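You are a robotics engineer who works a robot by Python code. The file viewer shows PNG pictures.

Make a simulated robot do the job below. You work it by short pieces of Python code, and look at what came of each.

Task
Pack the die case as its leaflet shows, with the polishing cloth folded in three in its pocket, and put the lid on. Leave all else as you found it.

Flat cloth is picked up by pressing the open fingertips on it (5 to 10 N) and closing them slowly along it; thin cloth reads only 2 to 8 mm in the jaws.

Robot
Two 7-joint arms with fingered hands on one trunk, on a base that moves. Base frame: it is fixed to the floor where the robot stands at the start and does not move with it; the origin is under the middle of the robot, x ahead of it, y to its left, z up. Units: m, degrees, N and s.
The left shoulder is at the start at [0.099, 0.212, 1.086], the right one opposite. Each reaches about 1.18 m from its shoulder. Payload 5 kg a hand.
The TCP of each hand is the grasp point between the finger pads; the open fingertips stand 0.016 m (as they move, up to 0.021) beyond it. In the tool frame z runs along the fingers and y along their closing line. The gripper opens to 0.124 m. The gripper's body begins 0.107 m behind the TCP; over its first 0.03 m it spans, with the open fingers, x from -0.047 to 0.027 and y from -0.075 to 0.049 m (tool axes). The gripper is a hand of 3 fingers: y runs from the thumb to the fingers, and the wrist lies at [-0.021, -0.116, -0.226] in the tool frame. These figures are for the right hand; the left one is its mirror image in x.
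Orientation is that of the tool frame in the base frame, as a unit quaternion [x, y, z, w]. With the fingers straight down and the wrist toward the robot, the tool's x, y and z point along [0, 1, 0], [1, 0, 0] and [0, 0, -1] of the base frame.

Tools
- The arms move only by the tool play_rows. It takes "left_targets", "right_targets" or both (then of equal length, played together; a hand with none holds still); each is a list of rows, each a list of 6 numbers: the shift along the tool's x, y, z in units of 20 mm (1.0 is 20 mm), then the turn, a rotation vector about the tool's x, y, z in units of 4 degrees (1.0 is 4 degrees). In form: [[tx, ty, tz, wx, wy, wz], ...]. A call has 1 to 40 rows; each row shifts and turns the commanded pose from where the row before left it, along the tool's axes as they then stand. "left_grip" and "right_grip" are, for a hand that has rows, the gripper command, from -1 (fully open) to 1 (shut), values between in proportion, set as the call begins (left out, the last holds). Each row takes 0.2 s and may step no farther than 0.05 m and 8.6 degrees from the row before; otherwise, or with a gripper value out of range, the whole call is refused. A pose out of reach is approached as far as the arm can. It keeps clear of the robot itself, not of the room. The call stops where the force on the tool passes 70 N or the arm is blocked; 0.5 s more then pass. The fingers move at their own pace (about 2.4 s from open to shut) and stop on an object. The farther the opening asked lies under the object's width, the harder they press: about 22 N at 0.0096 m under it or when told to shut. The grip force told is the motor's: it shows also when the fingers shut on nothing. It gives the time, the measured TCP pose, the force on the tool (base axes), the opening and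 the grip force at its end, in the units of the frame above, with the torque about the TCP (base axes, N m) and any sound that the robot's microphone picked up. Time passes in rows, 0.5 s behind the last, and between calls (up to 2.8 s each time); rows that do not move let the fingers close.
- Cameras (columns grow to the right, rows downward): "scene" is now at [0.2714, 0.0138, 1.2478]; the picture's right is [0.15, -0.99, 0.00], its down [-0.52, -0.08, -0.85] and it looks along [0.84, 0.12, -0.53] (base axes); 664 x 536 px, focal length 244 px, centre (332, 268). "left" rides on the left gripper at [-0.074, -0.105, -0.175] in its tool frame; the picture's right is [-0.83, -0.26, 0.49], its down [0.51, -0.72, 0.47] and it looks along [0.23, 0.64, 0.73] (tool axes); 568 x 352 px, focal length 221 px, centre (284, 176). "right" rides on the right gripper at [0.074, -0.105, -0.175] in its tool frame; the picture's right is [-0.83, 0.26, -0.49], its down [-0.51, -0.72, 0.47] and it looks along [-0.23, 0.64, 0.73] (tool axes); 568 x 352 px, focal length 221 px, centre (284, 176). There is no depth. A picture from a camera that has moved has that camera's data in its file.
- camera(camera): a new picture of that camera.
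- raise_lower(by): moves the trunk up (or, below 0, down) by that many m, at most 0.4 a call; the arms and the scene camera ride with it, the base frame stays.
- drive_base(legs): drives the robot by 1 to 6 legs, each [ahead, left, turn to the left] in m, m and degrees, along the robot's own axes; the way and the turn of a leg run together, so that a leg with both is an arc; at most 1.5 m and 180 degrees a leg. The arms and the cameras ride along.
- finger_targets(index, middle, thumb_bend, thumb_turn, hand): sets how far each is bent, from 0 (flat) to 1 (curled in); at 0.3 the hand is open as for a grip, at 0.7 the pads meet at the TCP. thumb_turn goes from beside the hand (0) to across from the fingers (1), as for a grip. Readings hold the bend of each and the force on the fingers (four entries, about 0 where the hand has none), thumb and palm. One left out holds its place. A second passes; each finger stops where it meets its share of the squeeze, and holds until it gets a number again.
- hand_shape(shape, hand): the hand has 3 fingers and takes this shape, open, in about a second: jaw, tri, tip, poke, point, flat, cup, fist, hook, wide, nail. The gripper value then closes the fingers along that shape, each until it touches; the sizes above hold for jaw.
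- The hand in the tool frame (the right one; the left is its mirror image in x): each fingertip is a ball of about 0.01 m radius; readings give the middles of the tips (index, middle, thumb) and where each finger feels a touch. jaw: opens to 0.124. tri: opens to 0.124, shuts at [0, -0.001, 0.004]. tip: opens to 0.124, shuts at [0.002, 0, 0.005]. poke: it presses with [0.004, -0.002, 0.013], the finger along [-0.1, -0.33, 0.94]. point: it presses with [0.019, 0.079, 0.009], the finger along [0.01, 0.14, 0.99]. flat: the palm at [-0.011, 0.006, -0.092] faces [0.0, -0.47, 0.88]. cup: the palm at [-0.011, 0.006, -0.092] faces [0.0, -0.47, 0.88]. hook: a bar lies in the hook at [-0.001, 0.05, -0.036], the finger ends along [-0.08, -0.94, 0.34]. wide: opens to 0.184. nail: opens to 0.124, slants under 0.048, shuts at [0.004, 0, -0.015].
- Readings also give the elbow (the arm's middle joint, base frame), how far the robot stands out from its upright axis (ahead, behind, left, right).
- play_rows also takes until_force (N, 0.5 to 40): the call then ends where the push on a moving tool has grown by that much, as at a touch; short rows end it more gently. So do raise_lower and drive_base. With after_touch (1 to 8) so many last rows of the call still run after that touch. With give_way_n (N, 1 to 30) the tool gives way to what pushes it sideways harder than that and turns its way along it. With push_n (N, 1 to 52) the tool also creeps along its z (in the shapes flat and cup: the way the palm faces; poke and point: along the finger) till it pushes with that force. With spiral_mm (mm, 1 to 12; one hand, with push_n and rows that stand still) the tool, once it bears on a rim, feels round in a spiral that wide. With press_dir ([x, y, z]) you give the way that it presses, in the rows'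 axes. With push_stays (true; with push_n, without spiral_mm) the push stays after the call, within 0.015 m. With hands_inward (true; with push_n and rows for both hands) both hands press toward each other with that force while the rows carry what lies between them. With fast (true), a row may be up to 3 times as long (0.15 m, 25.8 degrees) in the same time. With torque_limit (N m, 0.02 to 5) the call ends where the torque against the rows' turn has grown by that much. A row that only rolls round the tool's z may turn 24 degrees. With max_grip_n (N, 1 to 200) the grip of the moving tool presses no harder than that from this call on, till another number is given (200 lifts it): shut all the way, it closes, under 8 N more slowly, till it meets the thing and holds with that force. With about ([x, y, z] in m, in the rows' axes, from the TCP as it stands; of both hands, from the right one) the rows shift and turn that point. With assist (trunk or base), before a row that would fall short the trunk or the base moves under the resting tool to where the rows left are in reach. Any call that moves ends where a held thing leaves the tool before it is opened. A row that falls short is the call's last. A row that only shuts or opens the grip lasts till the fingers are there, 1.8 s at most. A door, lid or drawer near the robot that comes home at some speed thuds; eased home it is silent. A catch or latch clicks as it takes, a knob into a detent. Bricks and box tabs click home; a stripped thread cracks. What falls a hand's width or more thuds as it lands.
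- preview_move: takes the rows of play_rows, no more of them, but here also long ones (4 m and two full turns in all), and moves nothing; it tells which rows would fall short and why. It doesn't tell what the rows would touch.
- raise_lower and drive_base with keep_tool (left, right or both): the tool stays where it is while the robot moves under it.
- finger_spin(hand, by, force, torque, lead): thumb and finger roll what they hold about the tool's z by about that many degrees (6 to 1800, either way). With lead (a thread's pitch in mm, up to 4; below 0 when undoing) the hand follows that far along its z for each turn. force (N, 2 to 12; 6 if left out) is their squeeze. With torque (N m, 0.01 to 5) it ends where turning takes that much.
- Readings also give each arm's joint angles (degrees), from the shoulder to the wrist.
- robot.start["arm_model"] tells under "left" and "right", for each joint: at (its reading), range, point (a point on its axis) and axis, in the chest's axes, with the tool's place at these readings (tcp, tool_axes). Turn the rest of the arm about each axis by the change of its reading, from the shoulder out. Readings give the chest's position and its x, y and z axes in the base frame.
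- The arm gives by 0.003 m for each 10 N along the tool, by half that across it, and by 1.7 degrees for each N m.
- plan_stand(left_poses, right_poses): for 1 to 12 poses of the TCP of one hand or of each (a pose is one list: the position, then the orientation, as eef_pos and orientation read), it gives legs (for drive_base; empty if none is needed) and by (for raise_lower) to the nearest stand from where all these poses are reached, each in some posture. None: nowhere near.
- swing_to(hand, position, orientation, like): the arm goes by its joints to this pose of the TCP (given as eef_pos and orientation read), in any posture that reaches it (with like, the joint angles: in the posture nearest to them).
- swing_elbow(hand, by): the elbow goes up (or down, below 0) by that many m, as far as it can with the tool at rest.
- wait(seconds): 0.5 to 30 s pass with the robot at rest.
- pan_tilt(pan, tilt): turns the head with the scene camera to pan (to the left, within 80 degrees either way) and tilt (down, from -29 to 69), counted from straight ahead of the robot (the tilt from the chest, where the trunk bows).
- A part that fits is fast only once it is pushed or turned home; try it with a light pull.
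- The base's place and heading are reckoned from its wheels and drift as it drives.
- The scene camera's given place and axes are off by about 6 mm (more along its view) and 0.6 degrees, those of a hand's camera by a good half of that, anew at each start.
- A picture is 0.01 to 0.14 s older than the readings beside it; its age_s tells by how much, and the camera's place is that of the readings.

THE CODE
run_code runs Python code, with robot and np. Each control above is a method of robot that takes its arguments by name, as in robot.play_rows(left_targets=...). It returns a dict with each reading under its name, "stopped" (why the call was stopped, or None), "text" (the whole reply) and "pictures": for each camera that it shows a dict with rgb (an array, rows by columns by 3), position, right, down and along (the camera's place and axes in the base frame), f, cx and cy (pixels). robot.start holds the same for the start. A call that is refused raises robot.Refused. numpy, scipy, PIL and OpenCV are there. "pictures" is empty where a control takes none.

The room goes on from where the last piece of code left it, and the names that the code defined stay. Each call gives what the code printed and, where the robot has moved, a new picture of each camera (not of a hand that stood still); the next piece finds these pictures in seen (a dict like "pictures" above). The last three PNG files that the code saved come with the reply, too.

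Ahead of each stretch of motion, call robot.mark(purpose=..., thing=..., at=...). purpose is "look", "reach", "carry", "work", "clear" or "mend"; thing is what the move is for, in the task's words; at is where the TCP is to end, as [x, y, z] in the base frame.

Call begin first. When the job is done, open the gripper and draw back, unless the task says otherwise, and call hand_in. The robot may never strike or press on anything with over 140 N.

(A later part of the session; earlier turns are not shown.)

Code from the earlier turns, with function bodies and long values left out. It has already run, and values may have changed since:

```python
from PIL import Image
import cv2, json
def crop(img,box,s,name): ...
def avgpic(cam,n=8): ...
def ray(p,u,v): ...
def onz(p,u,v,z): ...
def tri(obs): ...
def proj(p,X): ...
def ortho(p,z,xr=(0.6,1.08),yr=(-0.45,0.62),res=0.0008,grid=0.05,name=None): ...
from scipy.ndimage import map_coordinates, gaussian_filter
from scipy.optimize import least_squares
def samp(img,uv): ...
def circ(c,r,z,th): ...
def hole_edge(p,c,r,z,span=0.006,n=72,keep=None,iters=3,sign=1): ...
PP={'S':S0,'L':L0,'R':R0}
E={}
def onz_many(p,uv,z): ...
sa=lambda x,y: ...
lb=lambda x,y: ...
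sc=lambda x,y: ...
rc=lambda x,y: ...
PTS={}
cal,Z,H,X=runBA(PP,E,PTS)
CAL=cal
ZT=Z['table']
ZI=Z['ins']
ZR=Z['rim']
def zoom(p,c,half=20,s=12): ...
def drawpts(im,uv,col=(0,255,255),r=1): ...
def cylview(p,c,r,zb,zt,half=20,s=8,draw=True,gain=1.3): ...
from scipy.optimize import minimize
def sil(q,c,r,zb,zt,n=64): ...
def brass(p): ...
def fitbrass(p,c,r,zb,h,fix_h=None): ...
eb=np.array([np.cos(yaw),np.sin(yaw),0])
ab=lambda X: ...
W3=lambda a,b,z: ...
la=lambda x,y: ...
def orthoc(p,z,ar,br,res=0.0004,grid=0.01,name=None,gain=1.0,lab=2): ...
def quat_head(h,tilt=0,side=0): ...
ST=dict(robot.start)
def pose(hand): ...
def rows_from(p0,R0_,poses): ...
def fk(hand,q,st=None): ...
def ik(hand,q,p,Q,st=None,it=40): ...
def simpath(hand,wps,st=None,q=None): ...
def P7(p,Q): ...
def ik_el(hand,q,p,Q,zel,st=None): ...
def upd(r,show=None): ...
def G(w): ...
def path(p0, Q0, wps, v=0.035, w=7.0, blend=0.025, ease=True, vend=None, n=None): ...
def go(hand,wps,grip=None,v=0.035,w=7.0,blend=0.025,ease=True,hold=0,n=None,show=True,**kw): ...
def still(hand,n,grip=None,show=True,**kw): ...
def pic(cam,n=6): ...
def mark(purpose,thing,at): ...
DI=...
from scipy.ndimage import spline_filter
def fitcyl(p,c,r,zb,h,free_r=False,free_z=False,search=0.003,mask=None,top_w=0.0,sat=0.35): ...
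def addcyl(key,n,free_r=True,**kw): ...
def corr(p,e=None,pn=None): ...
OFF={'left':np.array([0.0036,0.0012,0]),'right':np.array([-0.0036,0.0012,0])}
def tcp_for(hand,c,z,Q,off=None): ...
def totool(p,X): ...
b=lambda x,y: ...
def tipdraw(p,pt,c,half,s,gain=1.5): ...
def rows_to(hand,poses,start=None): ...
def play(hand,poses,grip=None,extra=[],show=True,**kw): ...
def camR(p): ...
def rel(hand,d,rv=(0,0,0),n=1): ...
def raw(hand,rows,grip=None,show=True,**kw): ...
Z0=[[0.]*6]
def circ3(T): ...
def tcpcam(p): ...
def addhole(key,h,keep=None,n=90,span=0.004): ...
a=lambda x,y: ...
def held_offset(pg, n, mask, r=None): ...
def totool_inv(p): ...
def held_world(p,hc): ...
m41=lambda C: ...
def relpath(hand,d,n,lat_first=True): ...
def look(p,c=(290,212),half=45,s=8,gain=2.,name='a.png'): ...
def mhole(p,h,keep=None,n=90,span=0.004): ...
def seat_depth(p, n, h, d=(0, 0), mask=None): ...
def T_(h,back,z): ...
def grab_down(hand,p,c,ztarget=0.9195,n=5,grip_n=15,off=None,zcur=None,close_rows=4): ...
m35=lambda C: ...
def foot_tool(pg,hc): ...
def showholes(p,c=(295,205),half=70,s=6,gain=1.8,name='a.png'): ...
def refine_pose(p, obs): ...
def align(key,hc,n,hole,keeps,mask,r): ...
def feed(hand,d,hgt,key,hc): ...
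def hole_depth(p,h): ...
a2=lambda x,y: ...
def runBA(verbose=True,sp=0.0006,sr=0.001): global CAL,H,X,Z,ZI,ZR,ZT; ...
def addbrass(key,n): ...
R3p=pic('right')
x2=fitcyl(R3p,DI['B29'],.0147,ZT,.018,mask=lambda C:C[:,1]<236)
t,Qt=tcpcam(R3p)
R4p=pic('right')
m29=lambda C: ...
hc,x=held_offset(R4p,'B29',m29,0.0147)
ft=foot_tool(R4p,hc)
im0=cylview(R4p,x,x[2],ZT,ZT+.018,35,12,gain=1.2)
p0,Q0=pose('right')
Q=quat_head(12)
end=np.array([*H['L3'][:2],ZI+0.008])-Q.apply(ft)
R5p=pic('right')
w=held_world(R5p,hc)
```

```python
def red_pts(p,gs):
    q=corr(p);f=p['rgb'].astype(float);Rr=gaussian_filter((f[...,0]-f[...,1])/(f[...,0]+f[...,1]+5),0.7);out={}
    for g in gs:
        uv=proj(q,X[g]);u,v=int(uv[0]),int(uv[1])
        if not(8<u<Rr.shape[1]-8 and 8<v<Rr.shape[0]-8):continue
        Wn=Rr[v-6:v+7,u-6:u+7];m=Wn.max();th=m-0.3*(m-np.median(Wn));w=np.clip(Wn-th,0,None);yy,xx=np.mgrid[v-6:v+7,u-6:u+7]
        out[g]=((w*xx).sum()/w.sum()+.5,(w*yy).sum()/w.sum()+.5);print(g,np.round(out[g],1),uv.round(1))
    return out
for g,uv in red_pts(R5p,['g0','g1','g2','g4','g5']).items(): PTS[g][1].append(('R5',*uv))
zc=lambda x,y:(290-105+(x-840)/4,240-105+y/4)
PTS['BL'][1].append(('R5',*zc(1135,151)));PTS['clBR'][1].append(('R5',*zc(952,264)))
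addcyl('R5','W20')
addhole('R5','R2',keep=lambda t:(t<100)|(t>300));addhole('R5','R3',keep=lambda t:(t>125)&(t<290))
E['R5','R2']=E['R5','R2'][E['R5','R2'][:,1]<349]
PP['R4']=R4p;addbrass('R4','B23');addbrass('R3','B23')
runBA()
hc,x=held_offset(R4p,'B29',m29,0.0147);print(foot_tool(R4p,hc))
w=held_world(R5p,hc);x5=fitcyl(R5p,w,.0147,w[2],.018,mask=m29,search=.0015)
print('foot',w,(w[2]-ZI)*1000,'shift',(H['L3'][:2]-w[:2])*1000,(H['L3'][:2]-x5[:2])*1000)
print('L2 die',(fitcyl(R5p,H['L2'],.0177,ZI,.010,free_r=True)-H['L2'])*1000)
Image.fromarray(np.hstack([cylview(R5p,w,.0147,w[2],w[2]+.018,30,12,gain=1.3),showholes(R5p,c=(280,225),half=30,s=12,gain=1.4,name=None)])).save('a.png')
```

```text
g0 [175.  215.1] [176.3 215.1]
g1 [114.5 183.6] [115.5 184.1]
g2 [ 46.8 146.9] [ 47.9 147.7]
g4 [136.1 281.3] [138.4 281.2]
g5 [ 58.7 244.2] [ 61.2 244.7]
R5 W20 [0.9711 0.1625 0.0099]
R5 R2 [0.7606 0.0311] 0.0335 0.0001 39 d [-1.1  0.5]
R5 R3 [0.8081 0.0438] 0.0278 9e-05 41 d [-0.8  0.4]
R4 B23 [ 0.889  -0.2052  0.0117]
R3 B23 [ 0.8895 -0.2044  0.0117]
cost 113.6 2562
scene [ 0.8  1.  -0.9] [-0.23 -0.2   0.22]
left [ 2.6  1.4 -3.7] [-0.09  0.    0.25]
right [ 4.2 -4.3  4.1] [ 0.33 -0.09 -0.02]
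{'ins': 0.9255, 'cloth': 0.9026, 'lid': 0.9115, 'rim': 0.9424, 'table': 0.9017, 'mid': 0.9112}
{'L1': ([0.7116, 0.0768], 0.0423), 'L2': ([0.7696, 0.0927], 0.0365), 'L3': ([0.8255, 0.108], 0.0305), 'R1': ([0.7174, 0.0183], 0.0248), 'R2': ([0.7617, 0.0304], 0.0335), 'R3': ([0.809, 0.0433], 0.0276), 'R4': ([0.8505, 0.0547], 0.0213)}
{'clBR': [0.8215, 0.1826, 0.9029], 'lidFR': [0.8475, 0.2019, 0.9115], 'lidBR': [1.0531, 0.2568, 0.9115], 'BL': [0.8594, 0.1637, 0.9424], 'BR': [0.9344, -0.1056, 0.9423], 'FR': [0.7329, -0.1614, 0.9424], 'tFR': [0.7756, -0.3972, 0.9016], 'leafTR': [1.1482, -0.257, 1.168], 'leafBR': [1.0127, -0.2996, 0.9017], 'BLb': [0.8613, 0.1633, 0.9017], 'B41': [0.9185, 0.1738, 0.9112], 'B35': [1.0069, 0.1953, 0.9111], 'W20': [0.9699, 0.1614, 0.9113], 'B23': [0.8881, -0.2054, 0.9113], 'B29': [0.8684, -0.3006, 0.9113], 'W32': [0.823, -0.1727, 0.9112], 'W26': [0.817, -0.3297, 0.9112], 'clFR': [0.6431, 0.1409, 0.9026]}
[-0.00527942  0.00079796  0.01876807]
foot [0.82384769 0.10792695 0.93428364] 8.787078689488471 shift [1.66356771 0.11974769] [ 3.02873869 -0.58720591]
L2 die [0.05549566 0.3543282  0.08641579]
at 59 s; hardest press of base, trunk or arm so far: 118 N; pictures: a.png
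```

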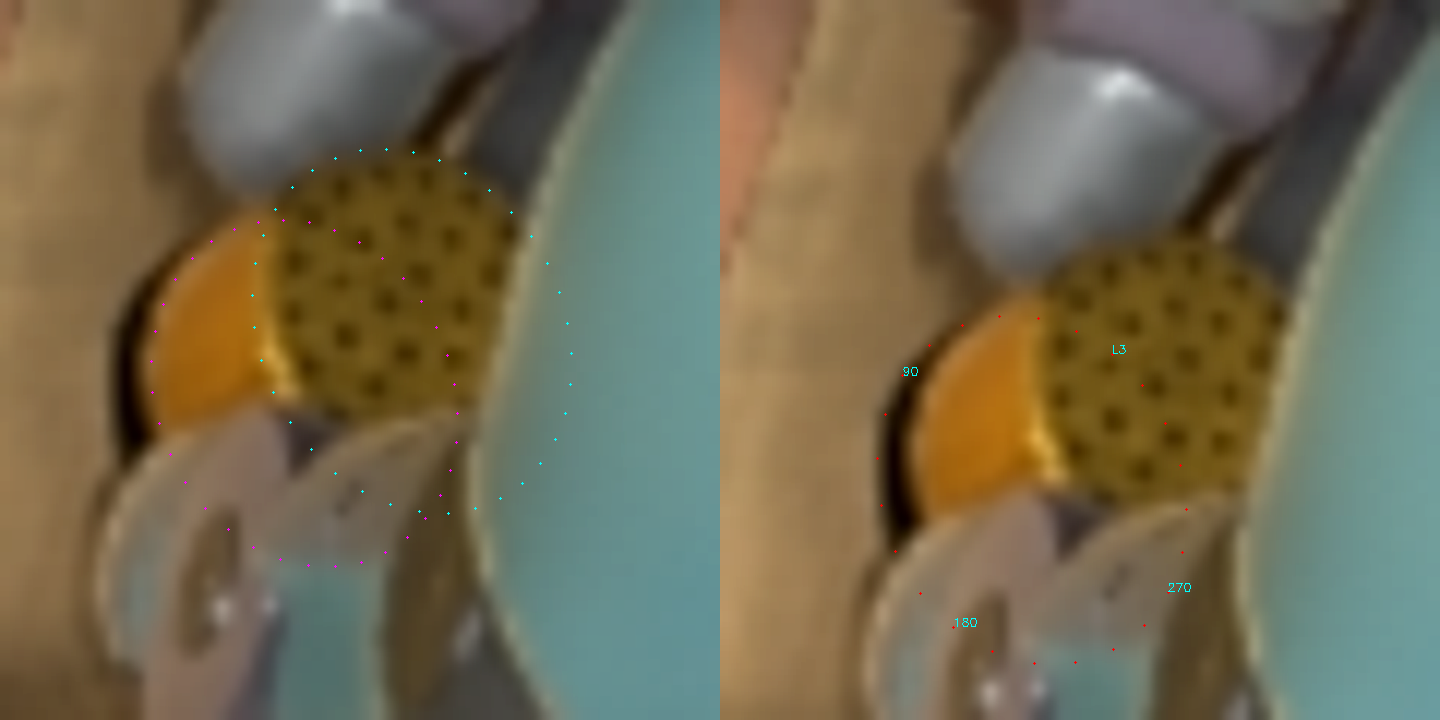

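```python
def patshift(pa,pb,c,rad,rng=3):
    hp=lambda p:(lambda g:gaussian_filter(g,0.5)-gaussian_filter(g,2.0))(np.log(p['rgb'][...,:2].astype(float).mean(2)+10))
    A,B=hp(pa),hp(pb);yy,xx=np.mgrid[-rad:rad+.1:.5,-rad:rad+.1:.5];m=np.hypot(xx,yy)<rad;uv=np.stack([xx[m]+c[0],yy[m]+c[1]],1)
    a=samp(A,uv);Bs=spline_filter(B,3);best=[]
    for dx in np.arange(-rng,rng+.01,.1):
        for dy in np.arange(-rng,rng+.01,.1):
            b=map_coordinates(Bs,[uv[:,1]-.5+dy,uv[:,0]-.5+dx],order=3,prefilter=False);best.append((np.corrcoef(a,b)[0,1],dx,dy))
    return np.round(max(best),2)
print(patshift(R4p,R5p,(285,227),7,2))
Image.fromarray(np.hstack([look(p,c=(280,228),half=20,s=16,gain=1.3,name=None) for p in(R4p,R5p)])).save('a.png')
```

```text
[ 0.88  0.2  -0.1 ]
at 59 s; hardest press of base, trunk or arm so far: 118 N; pictures: a.png
```

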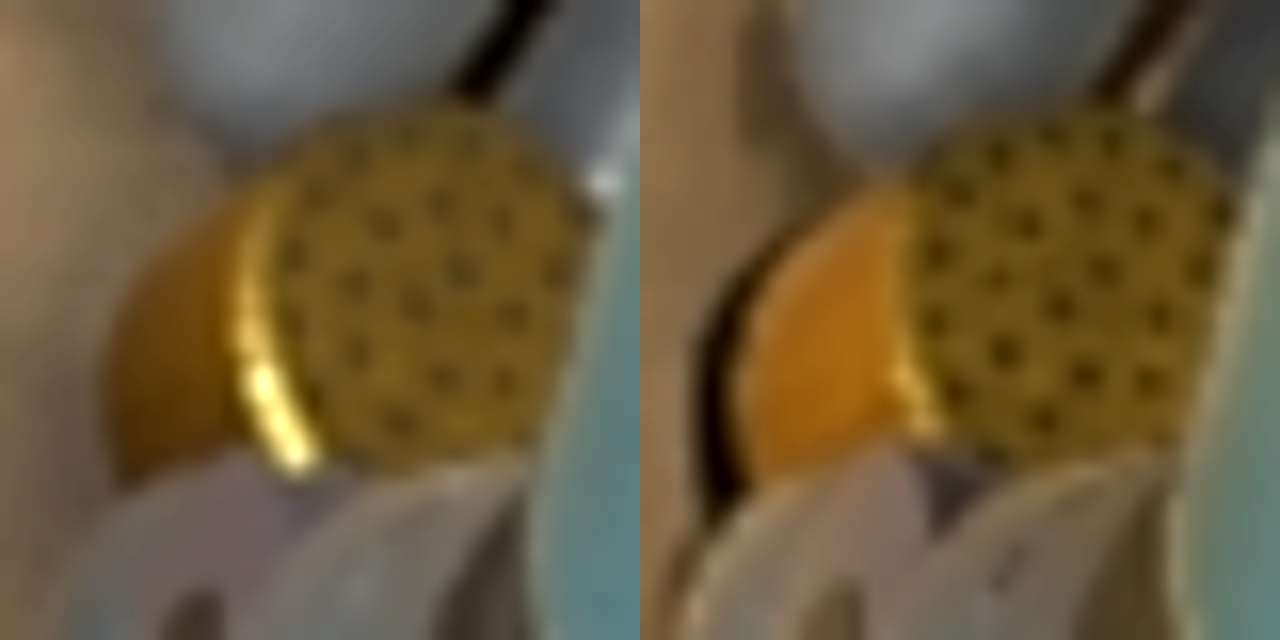

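```python
R6p=feed('right',[0.0019,0.0001],0.0088,'R5',hc)
mhole(R6p,'R2',keep=lambda t:(t<80)|(t>320));mhole(R6p,'R3',keep=lambda t:(t>125)&(t<290))
Image.fromarray(np.hstack([look(p,c=(280,228),half=30,s=11,gain=1.3,name=None) for p in(R5p,R6p)])).save('a.png')
```

```text
STOPPED: stopped in row 6 (right hand): the force on the tool changed by as much as was asked; the commanded pose now lies on the row's line, as far along as the tool got
right t 60.6 pos [0.8227 0.1134 0.9437] ab [0.0403 0.1586] head 11.9 z [ 0.  0. -1.] F [0.1, -0.4, 0.3] M [-0.03, 0.0, 0.0] w 0.0214 gf 14.9
   q [121.4, 19.2, -97.7, 90.9, 57.5, -66.5, 69.0] elbow [0.5391, -0.3351, 1.2239] ff [9.5, 7.6, 0.0, 0.1, 13.5, 0.0] tips [[0.0088, 0.0166, 0.0052], [-0.0162, 0.0196, 0.0041], [0.0005, -0.0229, 0.003]]
    ['right_touch: [[0.0038, 0.0116, 0.0052], [-0.0119, 0.0134, 0.0042], [-0.0028, -0.0146, 0.0033]]', "right joints allow a turn about the tool's z of: [140.0, -150.0]", 'hardest press of base, trunk or arm so far: 118 N', 'stops so far: 1', "stopped in row 6 (right hand): the force on the tool changed by as much as was asked; the commanded pose now lies on the row's line, as far along as the tool got"]
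foot [0.8253 0.1075 0.9259] depth -0.4 tcp over insert 0.0186
R2 [0.7617 0.0297] 0.0331 8e-05 29 d [ 0.  -0.7]
R3 [0.809  0.0426] 0.0277 0.00012 41 d [ 0.  -0.7]
at 61 s; hardest press of base, trunk or arm so far: 118 N; pictures: scene, right, a.png
```

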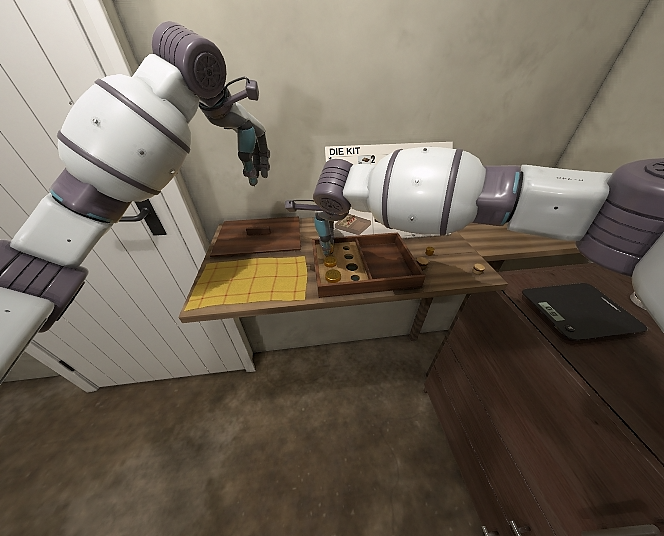

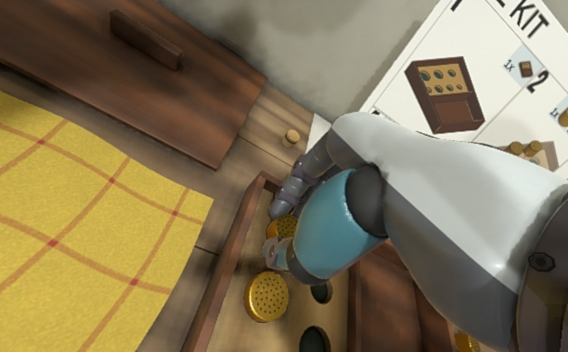

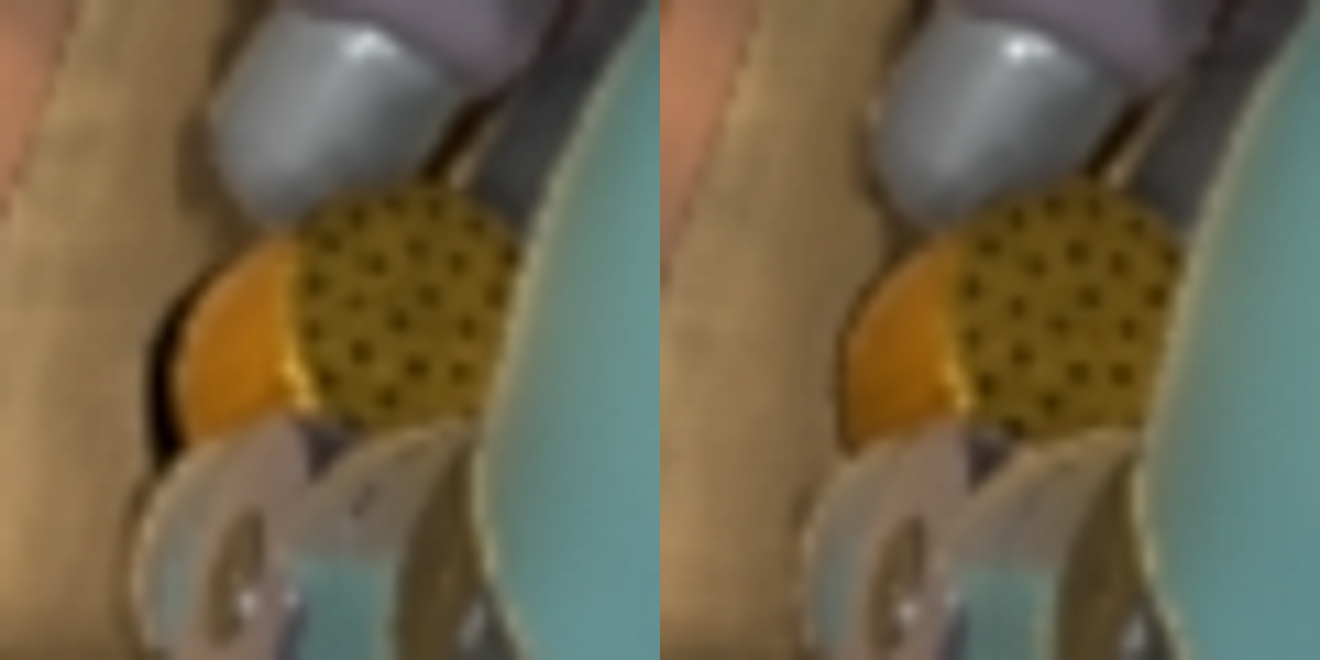

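```python
def gapview(p,c,z,r,name='a.png',gain=1.4):
    q=corr(p);th=np.radians(np.arange(20,200,.25));rs=np.arange(r+.005,r-.005,-.00002)
    W=np.stack([c[0]+rs[:,None]*np.cos(th),c[1]+rs[:,None]*np.sin(th),np.full((len(rs),len(th)),z)],-1)
    uv=proj(q,W)-.5;im=cv2.remap(p['rgb'],uv[...,0].astype(np.float32),uv[...,1].astype(np.float32),cv2.INTER_CUBIC)
    im=np.clip(im*gain,0,255).astype(np.uint8)
    for k in range(-4,5): cv2.line(im,(0,250-k*50),(15 if k else 720,250-k*50),(0,255,255),1)
    for a in range(20,200,20): cv2.putText(im,str(a),((a-20)*4,12),0,0.4,(0,255,255))
    return im
c6=H['L3'][:2]+[0,-0.0007]
Image.fromarray(np.hstack([gapview(R5p,H['L3'],ZI,H['L3'][2]),gapview(R6p,c6,ZI,H['L3'][2])])).save('a.png')
print(patshift(R5p,R6p,(285,227),7,2))
print(ST['right_ft_force'],ST['right_moment'])
```

```text
[0.94 0.   0.4 ]
[0.1, -0.4, 0.3] [-0.03, 0.0, 0.0]
at 61 s; hardest press of base, trunk or arm so far: 118 N; pictures: a.png
```

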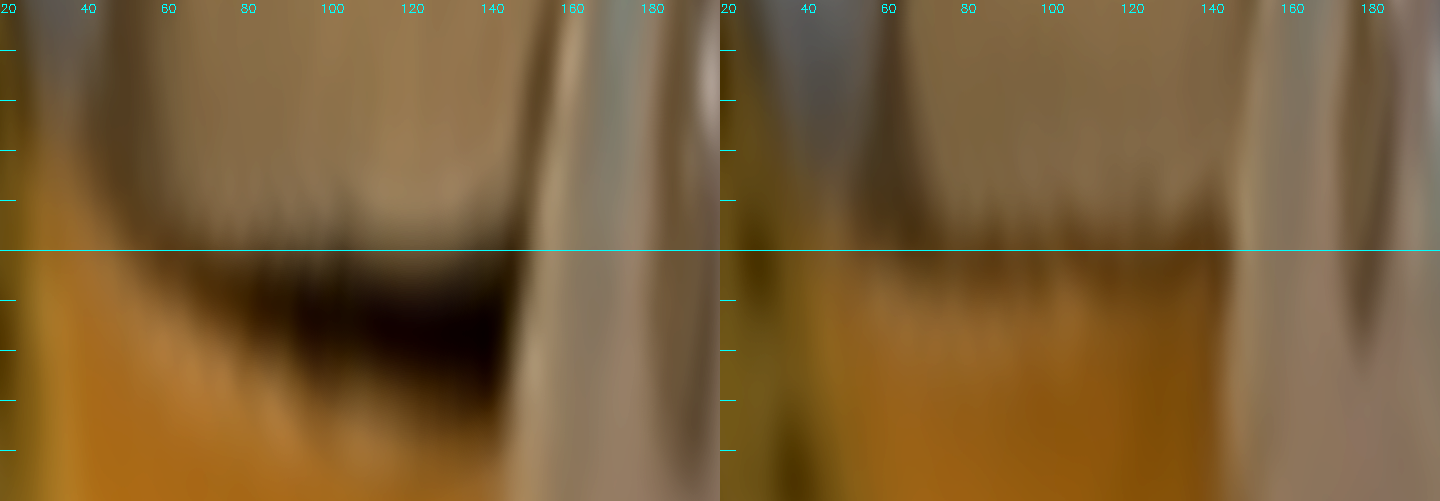

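```python
r=raw('right',rel('right',[0,0,-0.0013])+Z0*2)
R7p=pic('right');print(held_world(R7p,hc),patshift(R5p,R7p,(285,227),7,2))
```

```text
right t 61.3 pos [0.8224 0.1134 0.944 ] ab [0.0402 0.1583] head 11.8 z [ 0.002 -0.001 -1.   ] F [-0.8, -0.4, 1.6] M [0.03, -0.1, -0.03] w 0.0214 gf 15.3
   q [121.4, 19.1, -97.7, 90.9, 57.4, -66.6, 69.2] elbow [0.541, -0.337, 1.222] ff [9.4, 9.0, 0.1, 0.0, 13.5, 0.0] tips [[0.0088, 0.0166, 0.0052], [-0.0162, 0.0196, 0.0041], [0.0005, -0.0229, 0.003]]
    ['left_mean force: [0.21, 0.33, 0.04]', 'right_mean force: [-0.65, -1.08, 1.72]', 'right_touch: [[0.0041, 0.0109, 0.0043], [-0.0115, 0.0131, 0.0041], [-0.0022, -0.0156, 0.003]]', "right joints allow a turn about the tool's z of: [140.0, -150.0]", 'hardest press of base, trunk or arm so far: 118 N', 'stops so far: 1']
[0.82496414 0.10844217 0.92610932] [0.93 0.   0.4 ]
at 61 s; hardest press of base, trunk or arm so far: 118 N; pictures: scene
```

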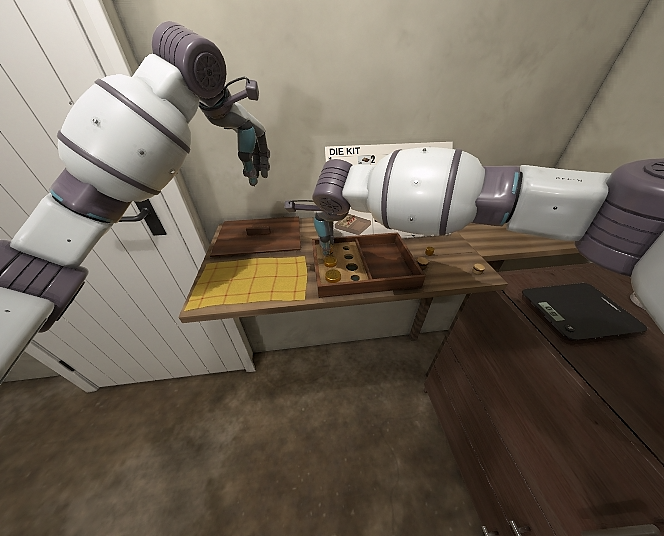

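```python
ft=foot_tool(R4p,hc)
mark('mend','29 mm brass die',ST['right_eef_pos'])
rows=[[0,0,-0.003/0.02,0,0,3/4]]+[[0,0,0,0,0,a/4] for a in(8,8,7,4)]
r=raw('right',rows,about=[float(ft[0]),float(ft[1]),float(ft[2])])
R8p=pic('right');PP['R8']=R8p
print(held_world(R8p,hc),patshift(R4p,R8p,(285,227),7,2))
showholes(R8p,c=(290,250),half=100,s=4,gain=1.4);
```

```text
right t 62.8 pos [0.826  0.1146 0.9466] ab [0.04   0.1621] head -17.7 z [ 0.  0. -1.] F [0.0, -1.1, -0.3] M [-0.01, -0.01, 0.0] w 0.0215 gf 14.7
   q [121.2, 12.7, -97.4, 86.7, 55.1, -85.5, 95.2] elbow [0.5519, -0.2837, 1.2243] ff [9.6, 6.7, 0.0, 0.0, 13.3, 0.0] tips [[0.0088, 0.0166, 0.0052], [-0.0162, 0.0196, 0.0041], [0.0005, -0.0229, 0.003]]
    ['right_touch: [[0.0047, 0.0108, 0.0055], [-0.0118, 0.013, 0.0047], [-0.002, -0.0157, 0.0027]]', "right joints allow a turn about the tool's z of: [110.0, -180.0]", 'hardest press of base, trunk or arm so far: 118 N', 'stops so far: 1']
[0.82655275 0.10863315 0.92864038] [0.82 0.2  0.2 ]
at 63 s; hardest press of base, trunk or arm so far: 118 N; pictures: scene, right, a.png
```

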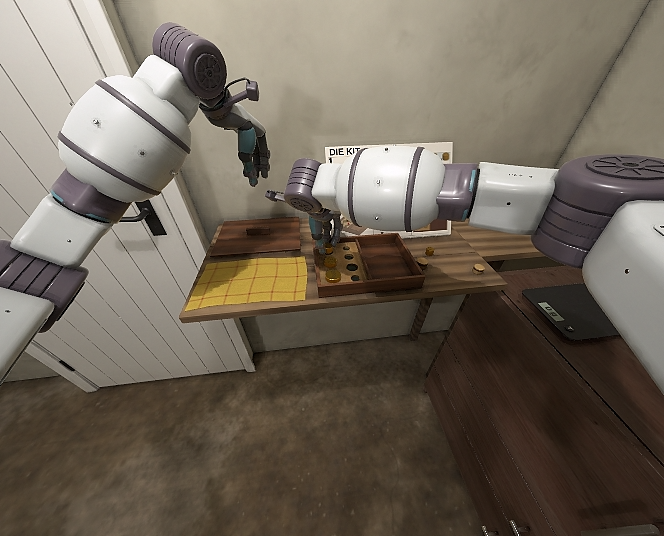

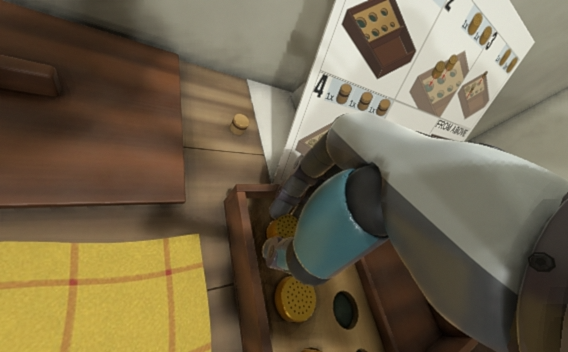

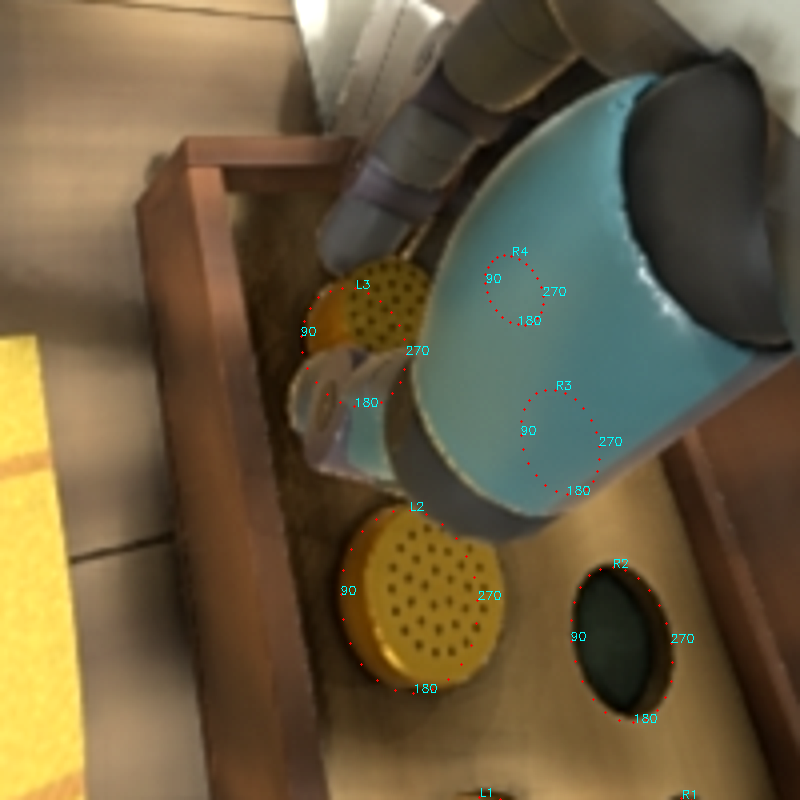

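```python
u=addhole('R8','R2')
for g,uv in red_pts(R8p,['g0','g1']).items(): PTS[g][1].append(('R8',*uv))
PTS['BL'][1].append(('R8',190+184/4,150+137/4));PTS['clBR'][1].append(('R8',190+37/4,150+336/4))
addcyl('R8','W20')
runBA(verbose=False);print(CAL['right'][:3]*1000,R8p['pn'][:3]*1000,H['L3'])
hc,x=held_offset(R4p,'B29',m29,0.0147);print(foot_tool(R4p,hc))
w=held_world(R8p,hc);print('foot',w,(w[2]-ZI)*1000,'shift',(H['L3'][:2]-w[:2])*1000)
print('L2 die',(fitcyl(R8p,H['L2'],.0177,ZI,.010,free_r=True,mask=lambda C:C[:,1]>284)-H['L2'])*1000)
mhole(R8p,'R2')
Image.fromarray(gapview(R8p,H['L3'],ZI,H['L3'][2],gain=2.2)).save('a.png')
```

```text
R8 R2 [0.7625 0.0298] 0.0334 0.00014 90 d [ 0.8 -0.6]
g0 [168.5 272.5] [168.5 273.7]
g1 [ 72.8 282.6] [ 73.3 284. ]
R8 W20 [0.9727 0.1614 0.0102]
[ 4.03635755 -3.83652008  4.2206445 ] [-0.05804289  0.80033778  0.27529753] [0.82546243 0.10791501 0.01523365]
[-0.00527891  0.0004034   0.01874489]
foot [0.82551842 0.1084131  0.92801007] 2.556946666824822 shift [-0.05598523 -0.49809655]
L2 die [0.39737998 0.27245307 0.34134212]
R2 [0.7616 0.0303] 0.0333 0.00014 90 d [-0. -0.]
at 63 s; hardest press of base, trunk or arm so far: 118 N; pictures: a.png
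```

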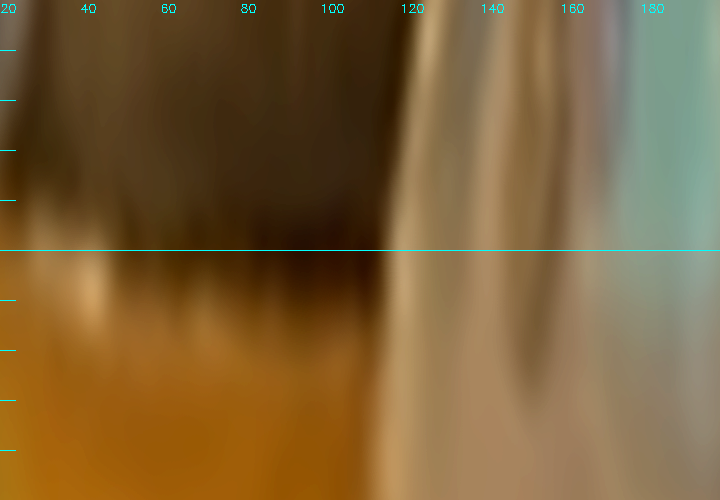

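```python
mark('carry','29 mm brass die',np.array(ST['right_eef_pos'])-[0,0,.006])
r=raw('right',rel('right',[0.0001,-0.0003,-0.001])+rel('right',[0,0,-0.007],n=6),until_force=3.0)
R9p=pic('right');w=held_world(R9p,hc);print('foot',w.round(4),'depth',round((ZI-w[2])*1000,1));mhole(R9p,'R2');print(patshift(R4p,R9p,(285,227),7,2))
Image.fromarray(np.hstack([look(p,c=(280,228),half=30,s=11,gain=2,name=None) for p in(R8p,R9p)])).save('a.png')
```

```text
STOPPED: stopped in row 7 (right hand): the force on the tool changed by as much as was asked; the commanded pose now lies on the row's line, as far along as the tool got
right t 64.7 pos [0.8271 0.1124 0.9422] ab [0.0424 0.1626] head -17.7 z [ 0.002  0.001 -1.   ] F [0.6, 0.0, 0.1] M [-0.03, 0.0, 0.0] w 0.0217 gf 15.0
   q [120.7, 12.7, -97.4, 86.7, 54.7, -85.3, 95.4] elbow [0.5493, -0.2781, 1.2172] ff [10.0, 7.1, 0.0, 0.0, 13.5, 0.0] tips [[0.0088, 0.0166, 0.0052], [-0.0161, 0.0189, 0.0039], [-0.0006, -0.0225, 0.0026]]
    ['right_touch: [[0.0048, 0.0112, 0.0049], [-0.0119, 0.0128, 0.0039], [-0.0019, -0.0142, 0.0028]]', "right joints allow a turn about the tool's z of: [110.0, -180.0]", 'hardest press of base, trunk or arm so far: 118 N', 'stops so far: 1', "stopped in row 7 (right hand): the force on the tool changed by as much as was asked; the commanded pose now lies on the row's line, as far along as the tool got"]
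foot [0.8252 0.1065 0.9215] depth 4.0
R2 [0.7612 0.0304] 0.0331 0.00013 90 d [-0.4  0.1]
[0.86 0.4  0.  ]
at 65 s; hardest press of base, trunk or arm so far: 118 N; pictures: scene, right, a.png
```

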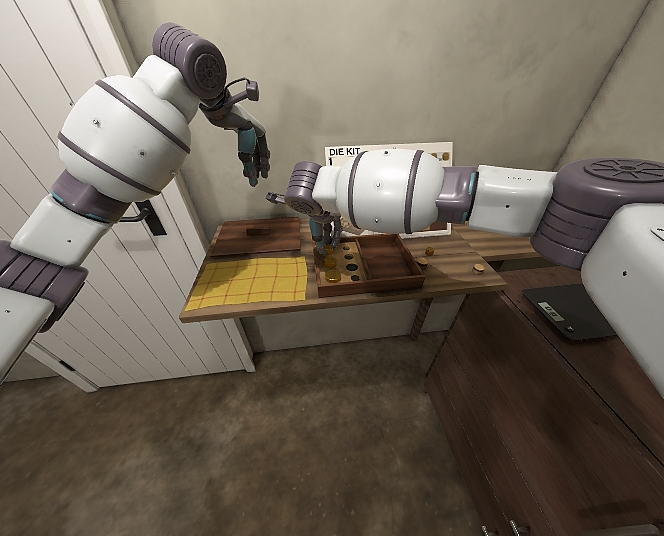

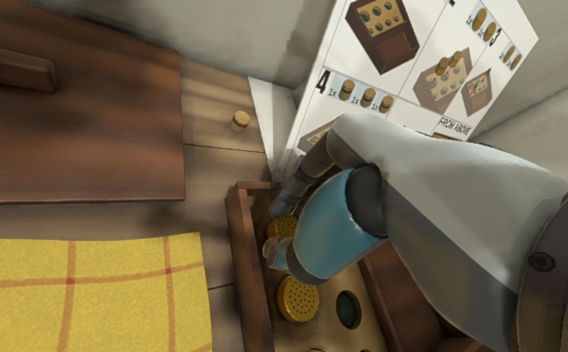

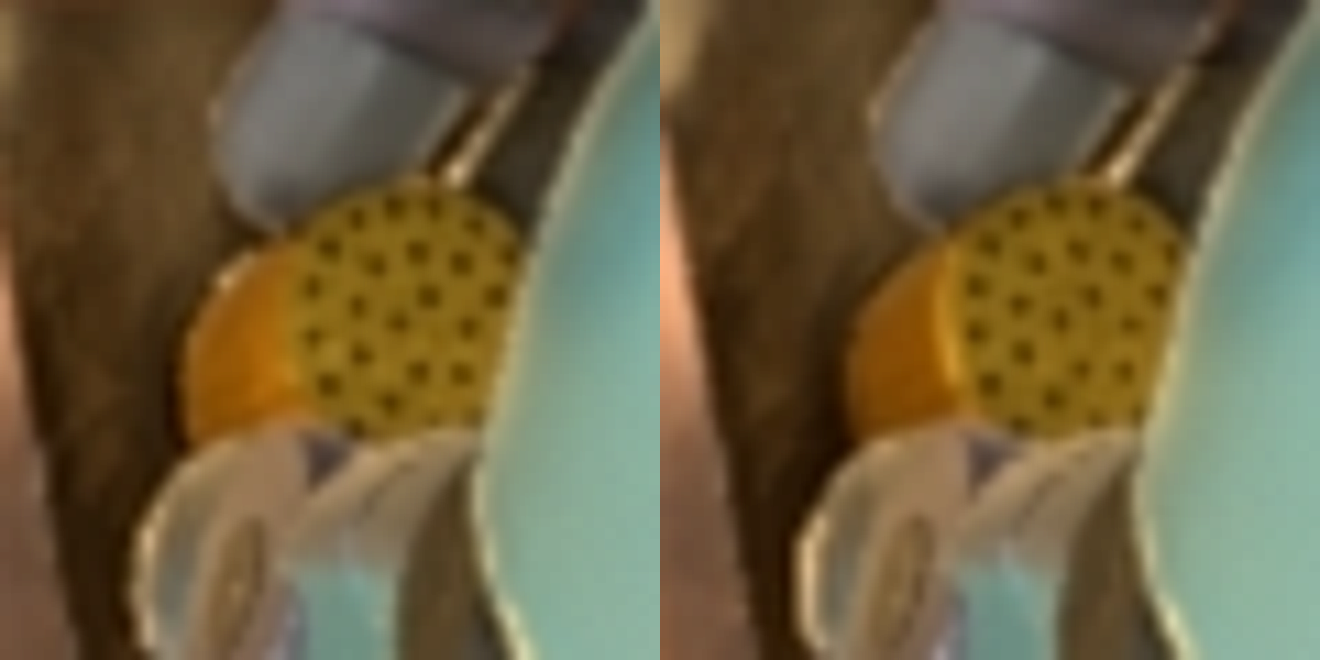

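```python
def refine_full(p,holes,pts):
    def f(x):
        q=corr(p,None,x);r=[x/np.array([.0007]*3+[.001]*3)]
        for h,uv in holes.items():
            w=onz_many(q,uv,ZI);d=np.linalg.norm(w-q['position'],axis=1)
            e=(np.hypot(w[:,0]-H[h][0],w[:,1]-H[h][1])-H[h][2])/d*q['f'];r.append(e/0.2/np.sqrt(max(len(uv)/8,1)))
        for Xw,uv,s in pts: r.append((proj(q,Xw)-uv)/s)
        return np.concatenate(r)
    s=least_squares(f,np.zeros(6),loss='soft_l1',x_scale=.001);p['pn']=s.x;print('pn',(s.x[:3]*1000).round(2),np.degrees(s.x[3:]).round(2),'cost',round(s.cost,2))
def hobs(p,h,keep=None): return hole_edge(corr(p),H[h],H[h][2],ZI,keep=keep,n=90,span=.004)[2]
def transfer(pa,pb,uvs,z,rad=7):
    # points of picture a (at height z) found again in picture b by matching
    out=[];qa,qb=corr(pa),corr(pb)
    hp=lambda p:(lambda g:gaussian_filter(g,0.5)-gaussian_filter(g,4.0))(np.log(p['rgb'].astype(float).mean(2)+10))
    A=hp(pa);B=spline_filter(hp(pb),3)
    for uv,zz in zip(uvs,z):
        yy,xx=np.mgrid[-rad:rad+.1:1,-rad:rad+.1:1];U=np.stack([xx.ravel()+uv[0],yy.ravel()+uv[1]],1);a=samp(A,U)
        V=proj(qb,onz_many(qa,U,zz));Xw=onz(qa,*uv,zz)
        cost=lambda d:-np.corrcoef(a,map_coordinates(B,[V[:,1]-.5+d[1],V[:,0]-.5+d[0]],order=3,prefilter=False))[0,1]
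        g=min((cost((i,j)),i,j) for i in np.arange(-3,3.1,.5) for j in np.arange(-3,3.1,.5))
        s=minimize(cost,g[1:],method='Nelder-Mead',options=dict(initial_simplex=np.array(g[1:])+[[0,0],[.3,0],[0,.3]],xatol=.02))
        if -s.fun>0.8: out.append((Xw,proj(qb,Xw)+s.x,0.15))
    return out
pts=transfer(R8p,R9p,[(168.5,272.5),(72.8,282.6),(199,234),(236,184),(185,203),(298,299),(180,54)],[Z['cloth']]*3+[ZR,Z['lid'],ZI+.01,Z['lid']]);print(len(pts))
refine_full(R9p,{'R2':hobs(R9p,'R2')},pts)
w=held_world(R9p,hc);print('foot',w.round(4),'depth',round((ZI-w[2])*1000,1),'off',(w[:2]-H['L3'][:2])*1000)
```

```text
7
pn [-0.41 -0.98 -1.3 ] [ 0.03 -0.01 -0.05] cost 4.77
foot [0.8254 0.1077 0.9227] depth 2.7 off [-0.04632514 -0.23819246]
at 65 s; hardest press of base, trunk or arm so far: 118 N; pictures: none, as the robot has not moved
```

```python
mark('clear','29 mm brass die',ST['right_eef_pos'])
r=raw('right',Z0*2,grip=G(0.027))
Ra=pic('right');print(patshift(R9p,Ra,(285,227),6,4.5))
Image.fromarray(np.hstack([look(p,c=(280,228),half=30,s=11,gain=2,name=None) for p in(R9p,Ra)])).save('a.png')
```

```text
right t 65.6 pos [0.8271 0.1125 0.9422] ab [0.0423 0.1626] head -17.7 z [ 0.002  0.001 -1.   ] F [0.0, -0.4, -0.6] M [-0.01, 0.02, -0.02] w 0.0252 gf 0.2
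   q [120.7, 12.7, -97.4, 86.7, 54.7, -85.3, 95.4] elbow [0.5493, -0.2781, 1.2172] ff [0.3, 0.3, 0.0, 0.0, 0.0, 0.1] tips [[0.0093, 0.0185, 0.0043], [-0.0165, 0.022, 0.0048], [0.0, -0.0256, 0.0039]]
    ['left_mean force: [-0.21, 0.16, -0.02]', 'right_mean force: [0.72, -0.13, 0.3]', 'right_touch: [[0.0028, 0.0114, 0.0055], -, -]', "right joints allow a turn about the tool's z of: [110.0, -180.0]", 'hardest press of base, trunk or arm so far: 118 N', 'stops so far: 1']
[ 0.94  0.1  -0.3 ]
at 66 s; hardest press of base, trunk or arm so far: 118 N; pictures: scene, right, a.png
```

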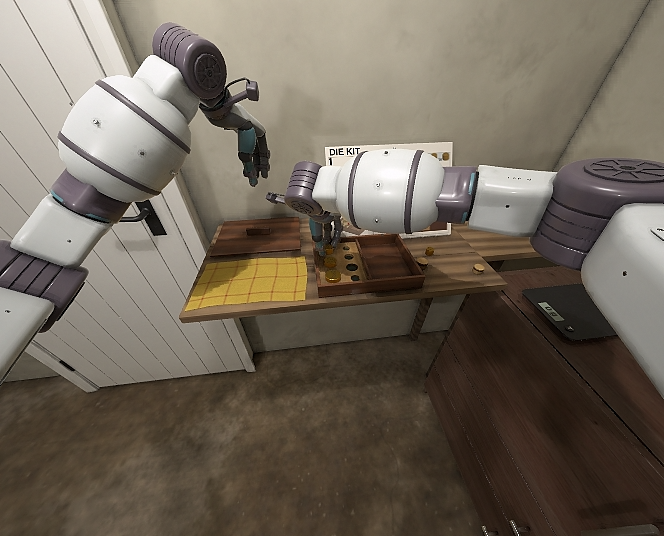

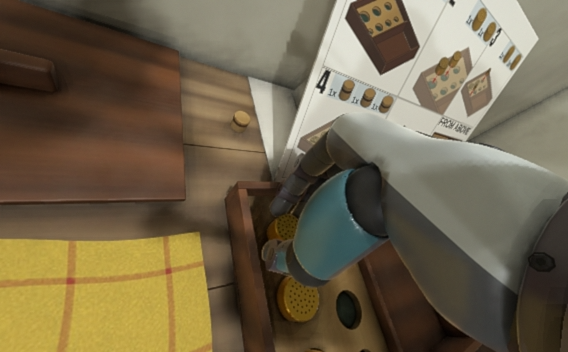

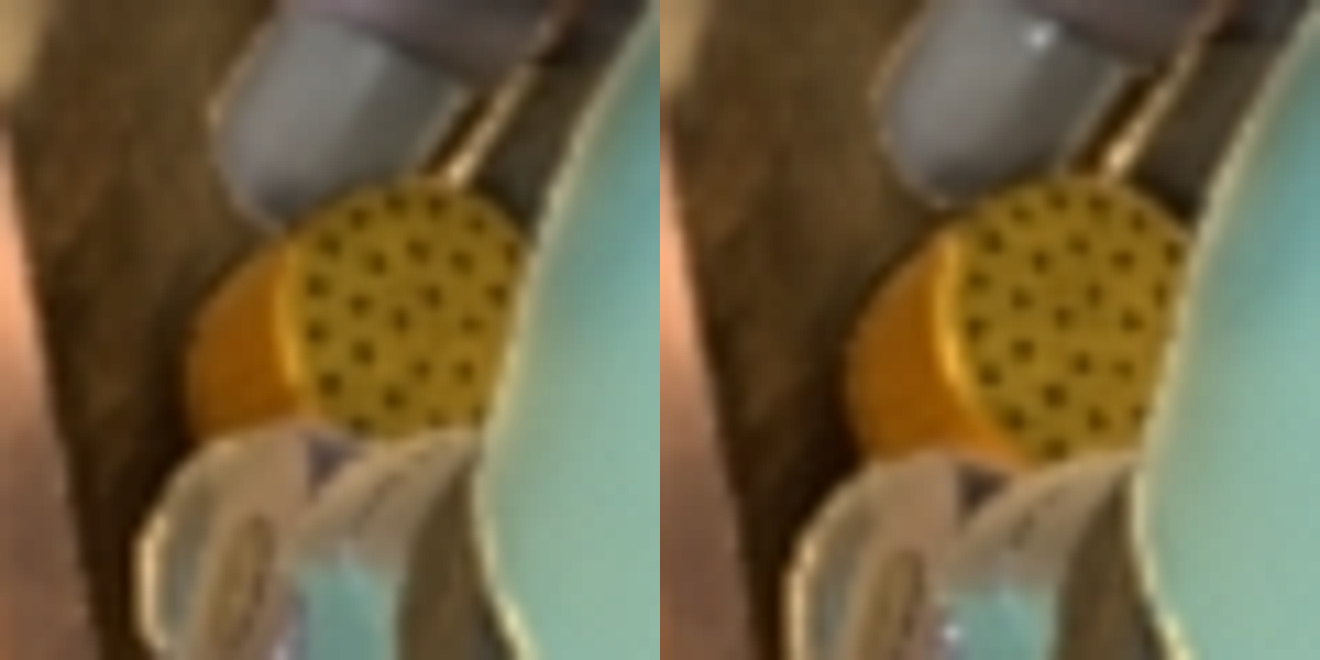

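```python
r=raw('right',Z0*2,grip=G(0.032))
Rb=pic('right');print(patshift(R9p,Rb,(285,227),6,4.5))
Image.fromarray(np.hstack([look(p,c=(280,228),half=30,s=11,gain=2,name=None) for p in(Ra,Rb)])).save('a.png')
```

```text
right t 66.6 pos [0.8269 0.1125 0.9422] ab [0.0422 0.1624] head -17.7 z [ 0.002  0.001 -1.   ] F [-1.2, -0.2, 0.9] M [0.03, 0.0, -0.04] w 0.0317 gf 0.0
   q [120.7, 12.7, -97.4, 86.7, 54.7, -85.3, 95.4] elbow [0.5493, -0.2781, 1.2172] ff [1.1, 0.0, 0.0, 0.1, 0.1, 0.0] tips [[0.0094, 0.0231, 0.0043], [-0.016, 0.0253, 0.0052], [-0.0015, -0.0259, 0.0027]]
    ['left_mean force: [-0.34, 0.09, -0.21]', 'right_mean force: [0.08, 0.22, 0.03]', 'right_touch: [[0.0135, 0.0386, -0.0016], -, -]', "right joints allow a turn about the tool's z of: [110.0, -180.0]", 'hardest press of base, trunk or arm so far: 118 N', 'stops so far: 1']
[ 0.86 -2.5   0.9 ]
at 67 s; hardest press of base, trunk or arm so far: 118 N; pictures: scene, right, a.png
```

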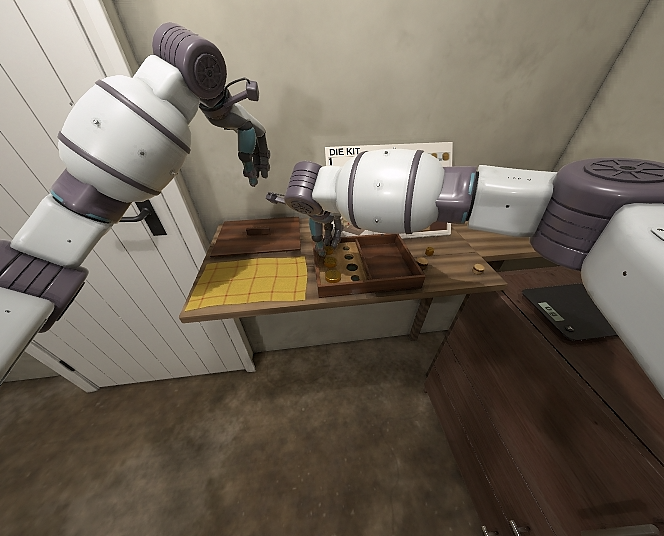

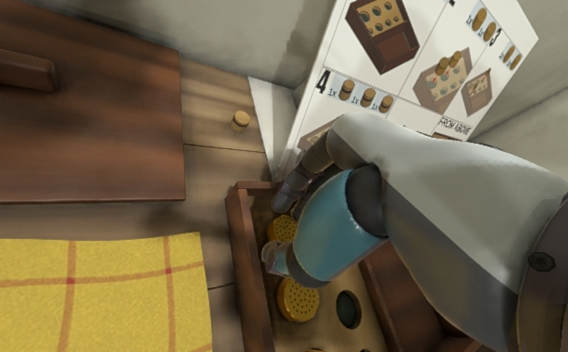

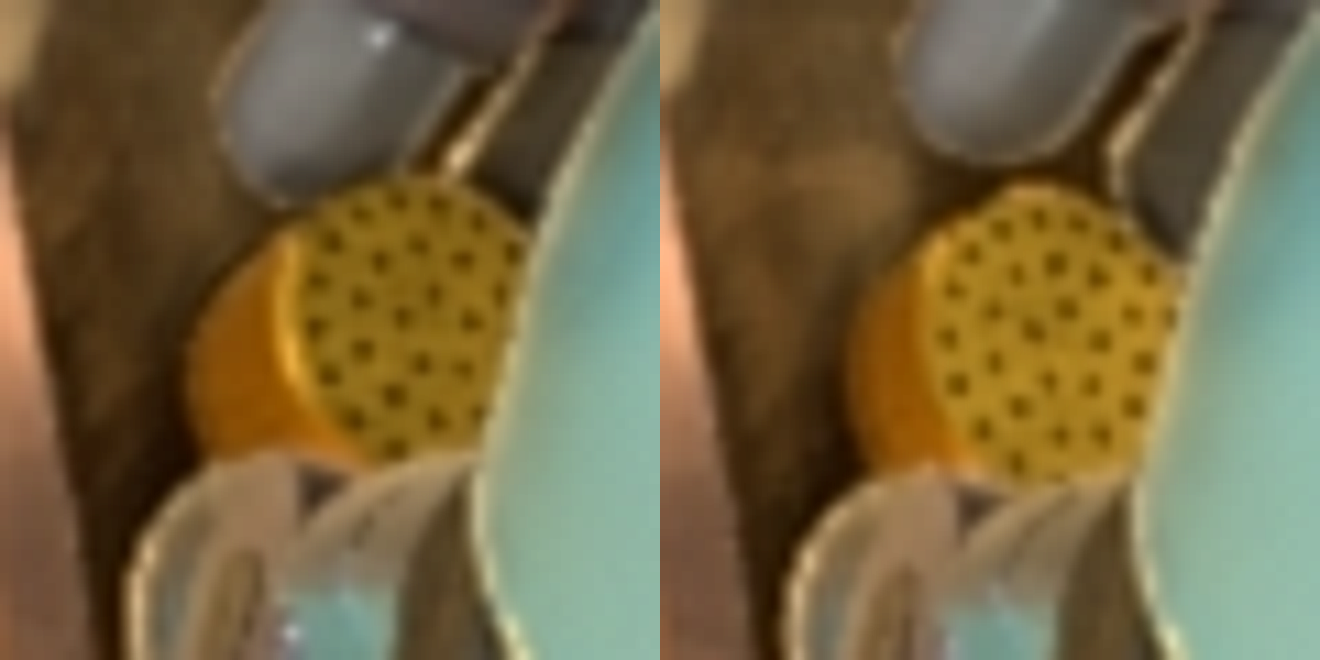

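```python
OFF['right']=np.array([-0.0045,0.0005,0])
p0,Q0=pose('right');Q=quat_head(45)
hov=tcp_for('right',DI['B23'],0.943,Q)
mark('reach','smallest brass die',[hov[0],hov[1],0.9195])
r=go('right',[(p0+[0,0,0.04]-eb*0.002,Q0),(W3(0.11,0.145,0.995),quat_head(0)),(W3(0.33,0.13,0.99),quat_head(42)),(hov+[0,0,0.025],Q),(hov,Q)],v=0.042)
Rc=pic('right');PP['Rc']=Rc
x=fitbrass(Rc,DI['B23'],.0117,ZT,.018,fix_h=.018);x2=fitcyl(Rc,DI['B23'],.0117,ZT,.018,mask=lambda C:C[:,1]<238);print(x,x2,DI['B23'])
t,Qt=tcpcam(Rc);print(t,Qt.inv().apply([x2[0],x2[1],t[2]]-t))
Image.fromarray(np.hstack([cylview(Rc,x2,x2[2],ZT,ZT+.018,60,6,gain=1.3),tipdraw(Rc,Rc,(283,215),60,6,1.3)])).save('a.png')
S5=pic('scene');crop(S5['rgb'],(305,225,385,300),10,'b.png')
```

```text
right t 70.0 pos [ 0.8813 -0.2018  0.9419] ab [0.3597 0.1314] head 44.7 z [-0.004 -0.005 -1.   ] F [-0.5, -0.1, -0.1] M [-0.03, 0.02, -0.01] w 0.0332 gf 0.0
   q [115.4, 45.5, -89.2, 81.4, 94.2, -51.5, -11.1] elbow [0.4375, -0.5272, 1.1877] ff [0.1, 0.0, 0.0, 0.0, 0.1, 0.0] tips [[0.0099, 0.026, 0.005], [-0.0158, 0.0261, 0.0052], [-0.0015, -0.0259, 0.0027]]
    ["right joints allow a turn about the tool's z of: [200.0, -100.0]", 'hardest press of base, trunk or arm so far: 118 N', 'stops so far: 1']
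[ 0.88636036 -0.20512221  0.01152188  0.01903671] [ 0.88713461 -0.20455038  0.0117    ] [0.887804440708601, -0.20554196679399794, 0.0115]
[ 0.88200769 -0.20039855  0.94337297] [-0.00655786  0.00071932 -0.00000095]
at 70 s; hardest press of base, trunk or arm so far: 118 N; pictures: scene, right, a.png, b.png
```

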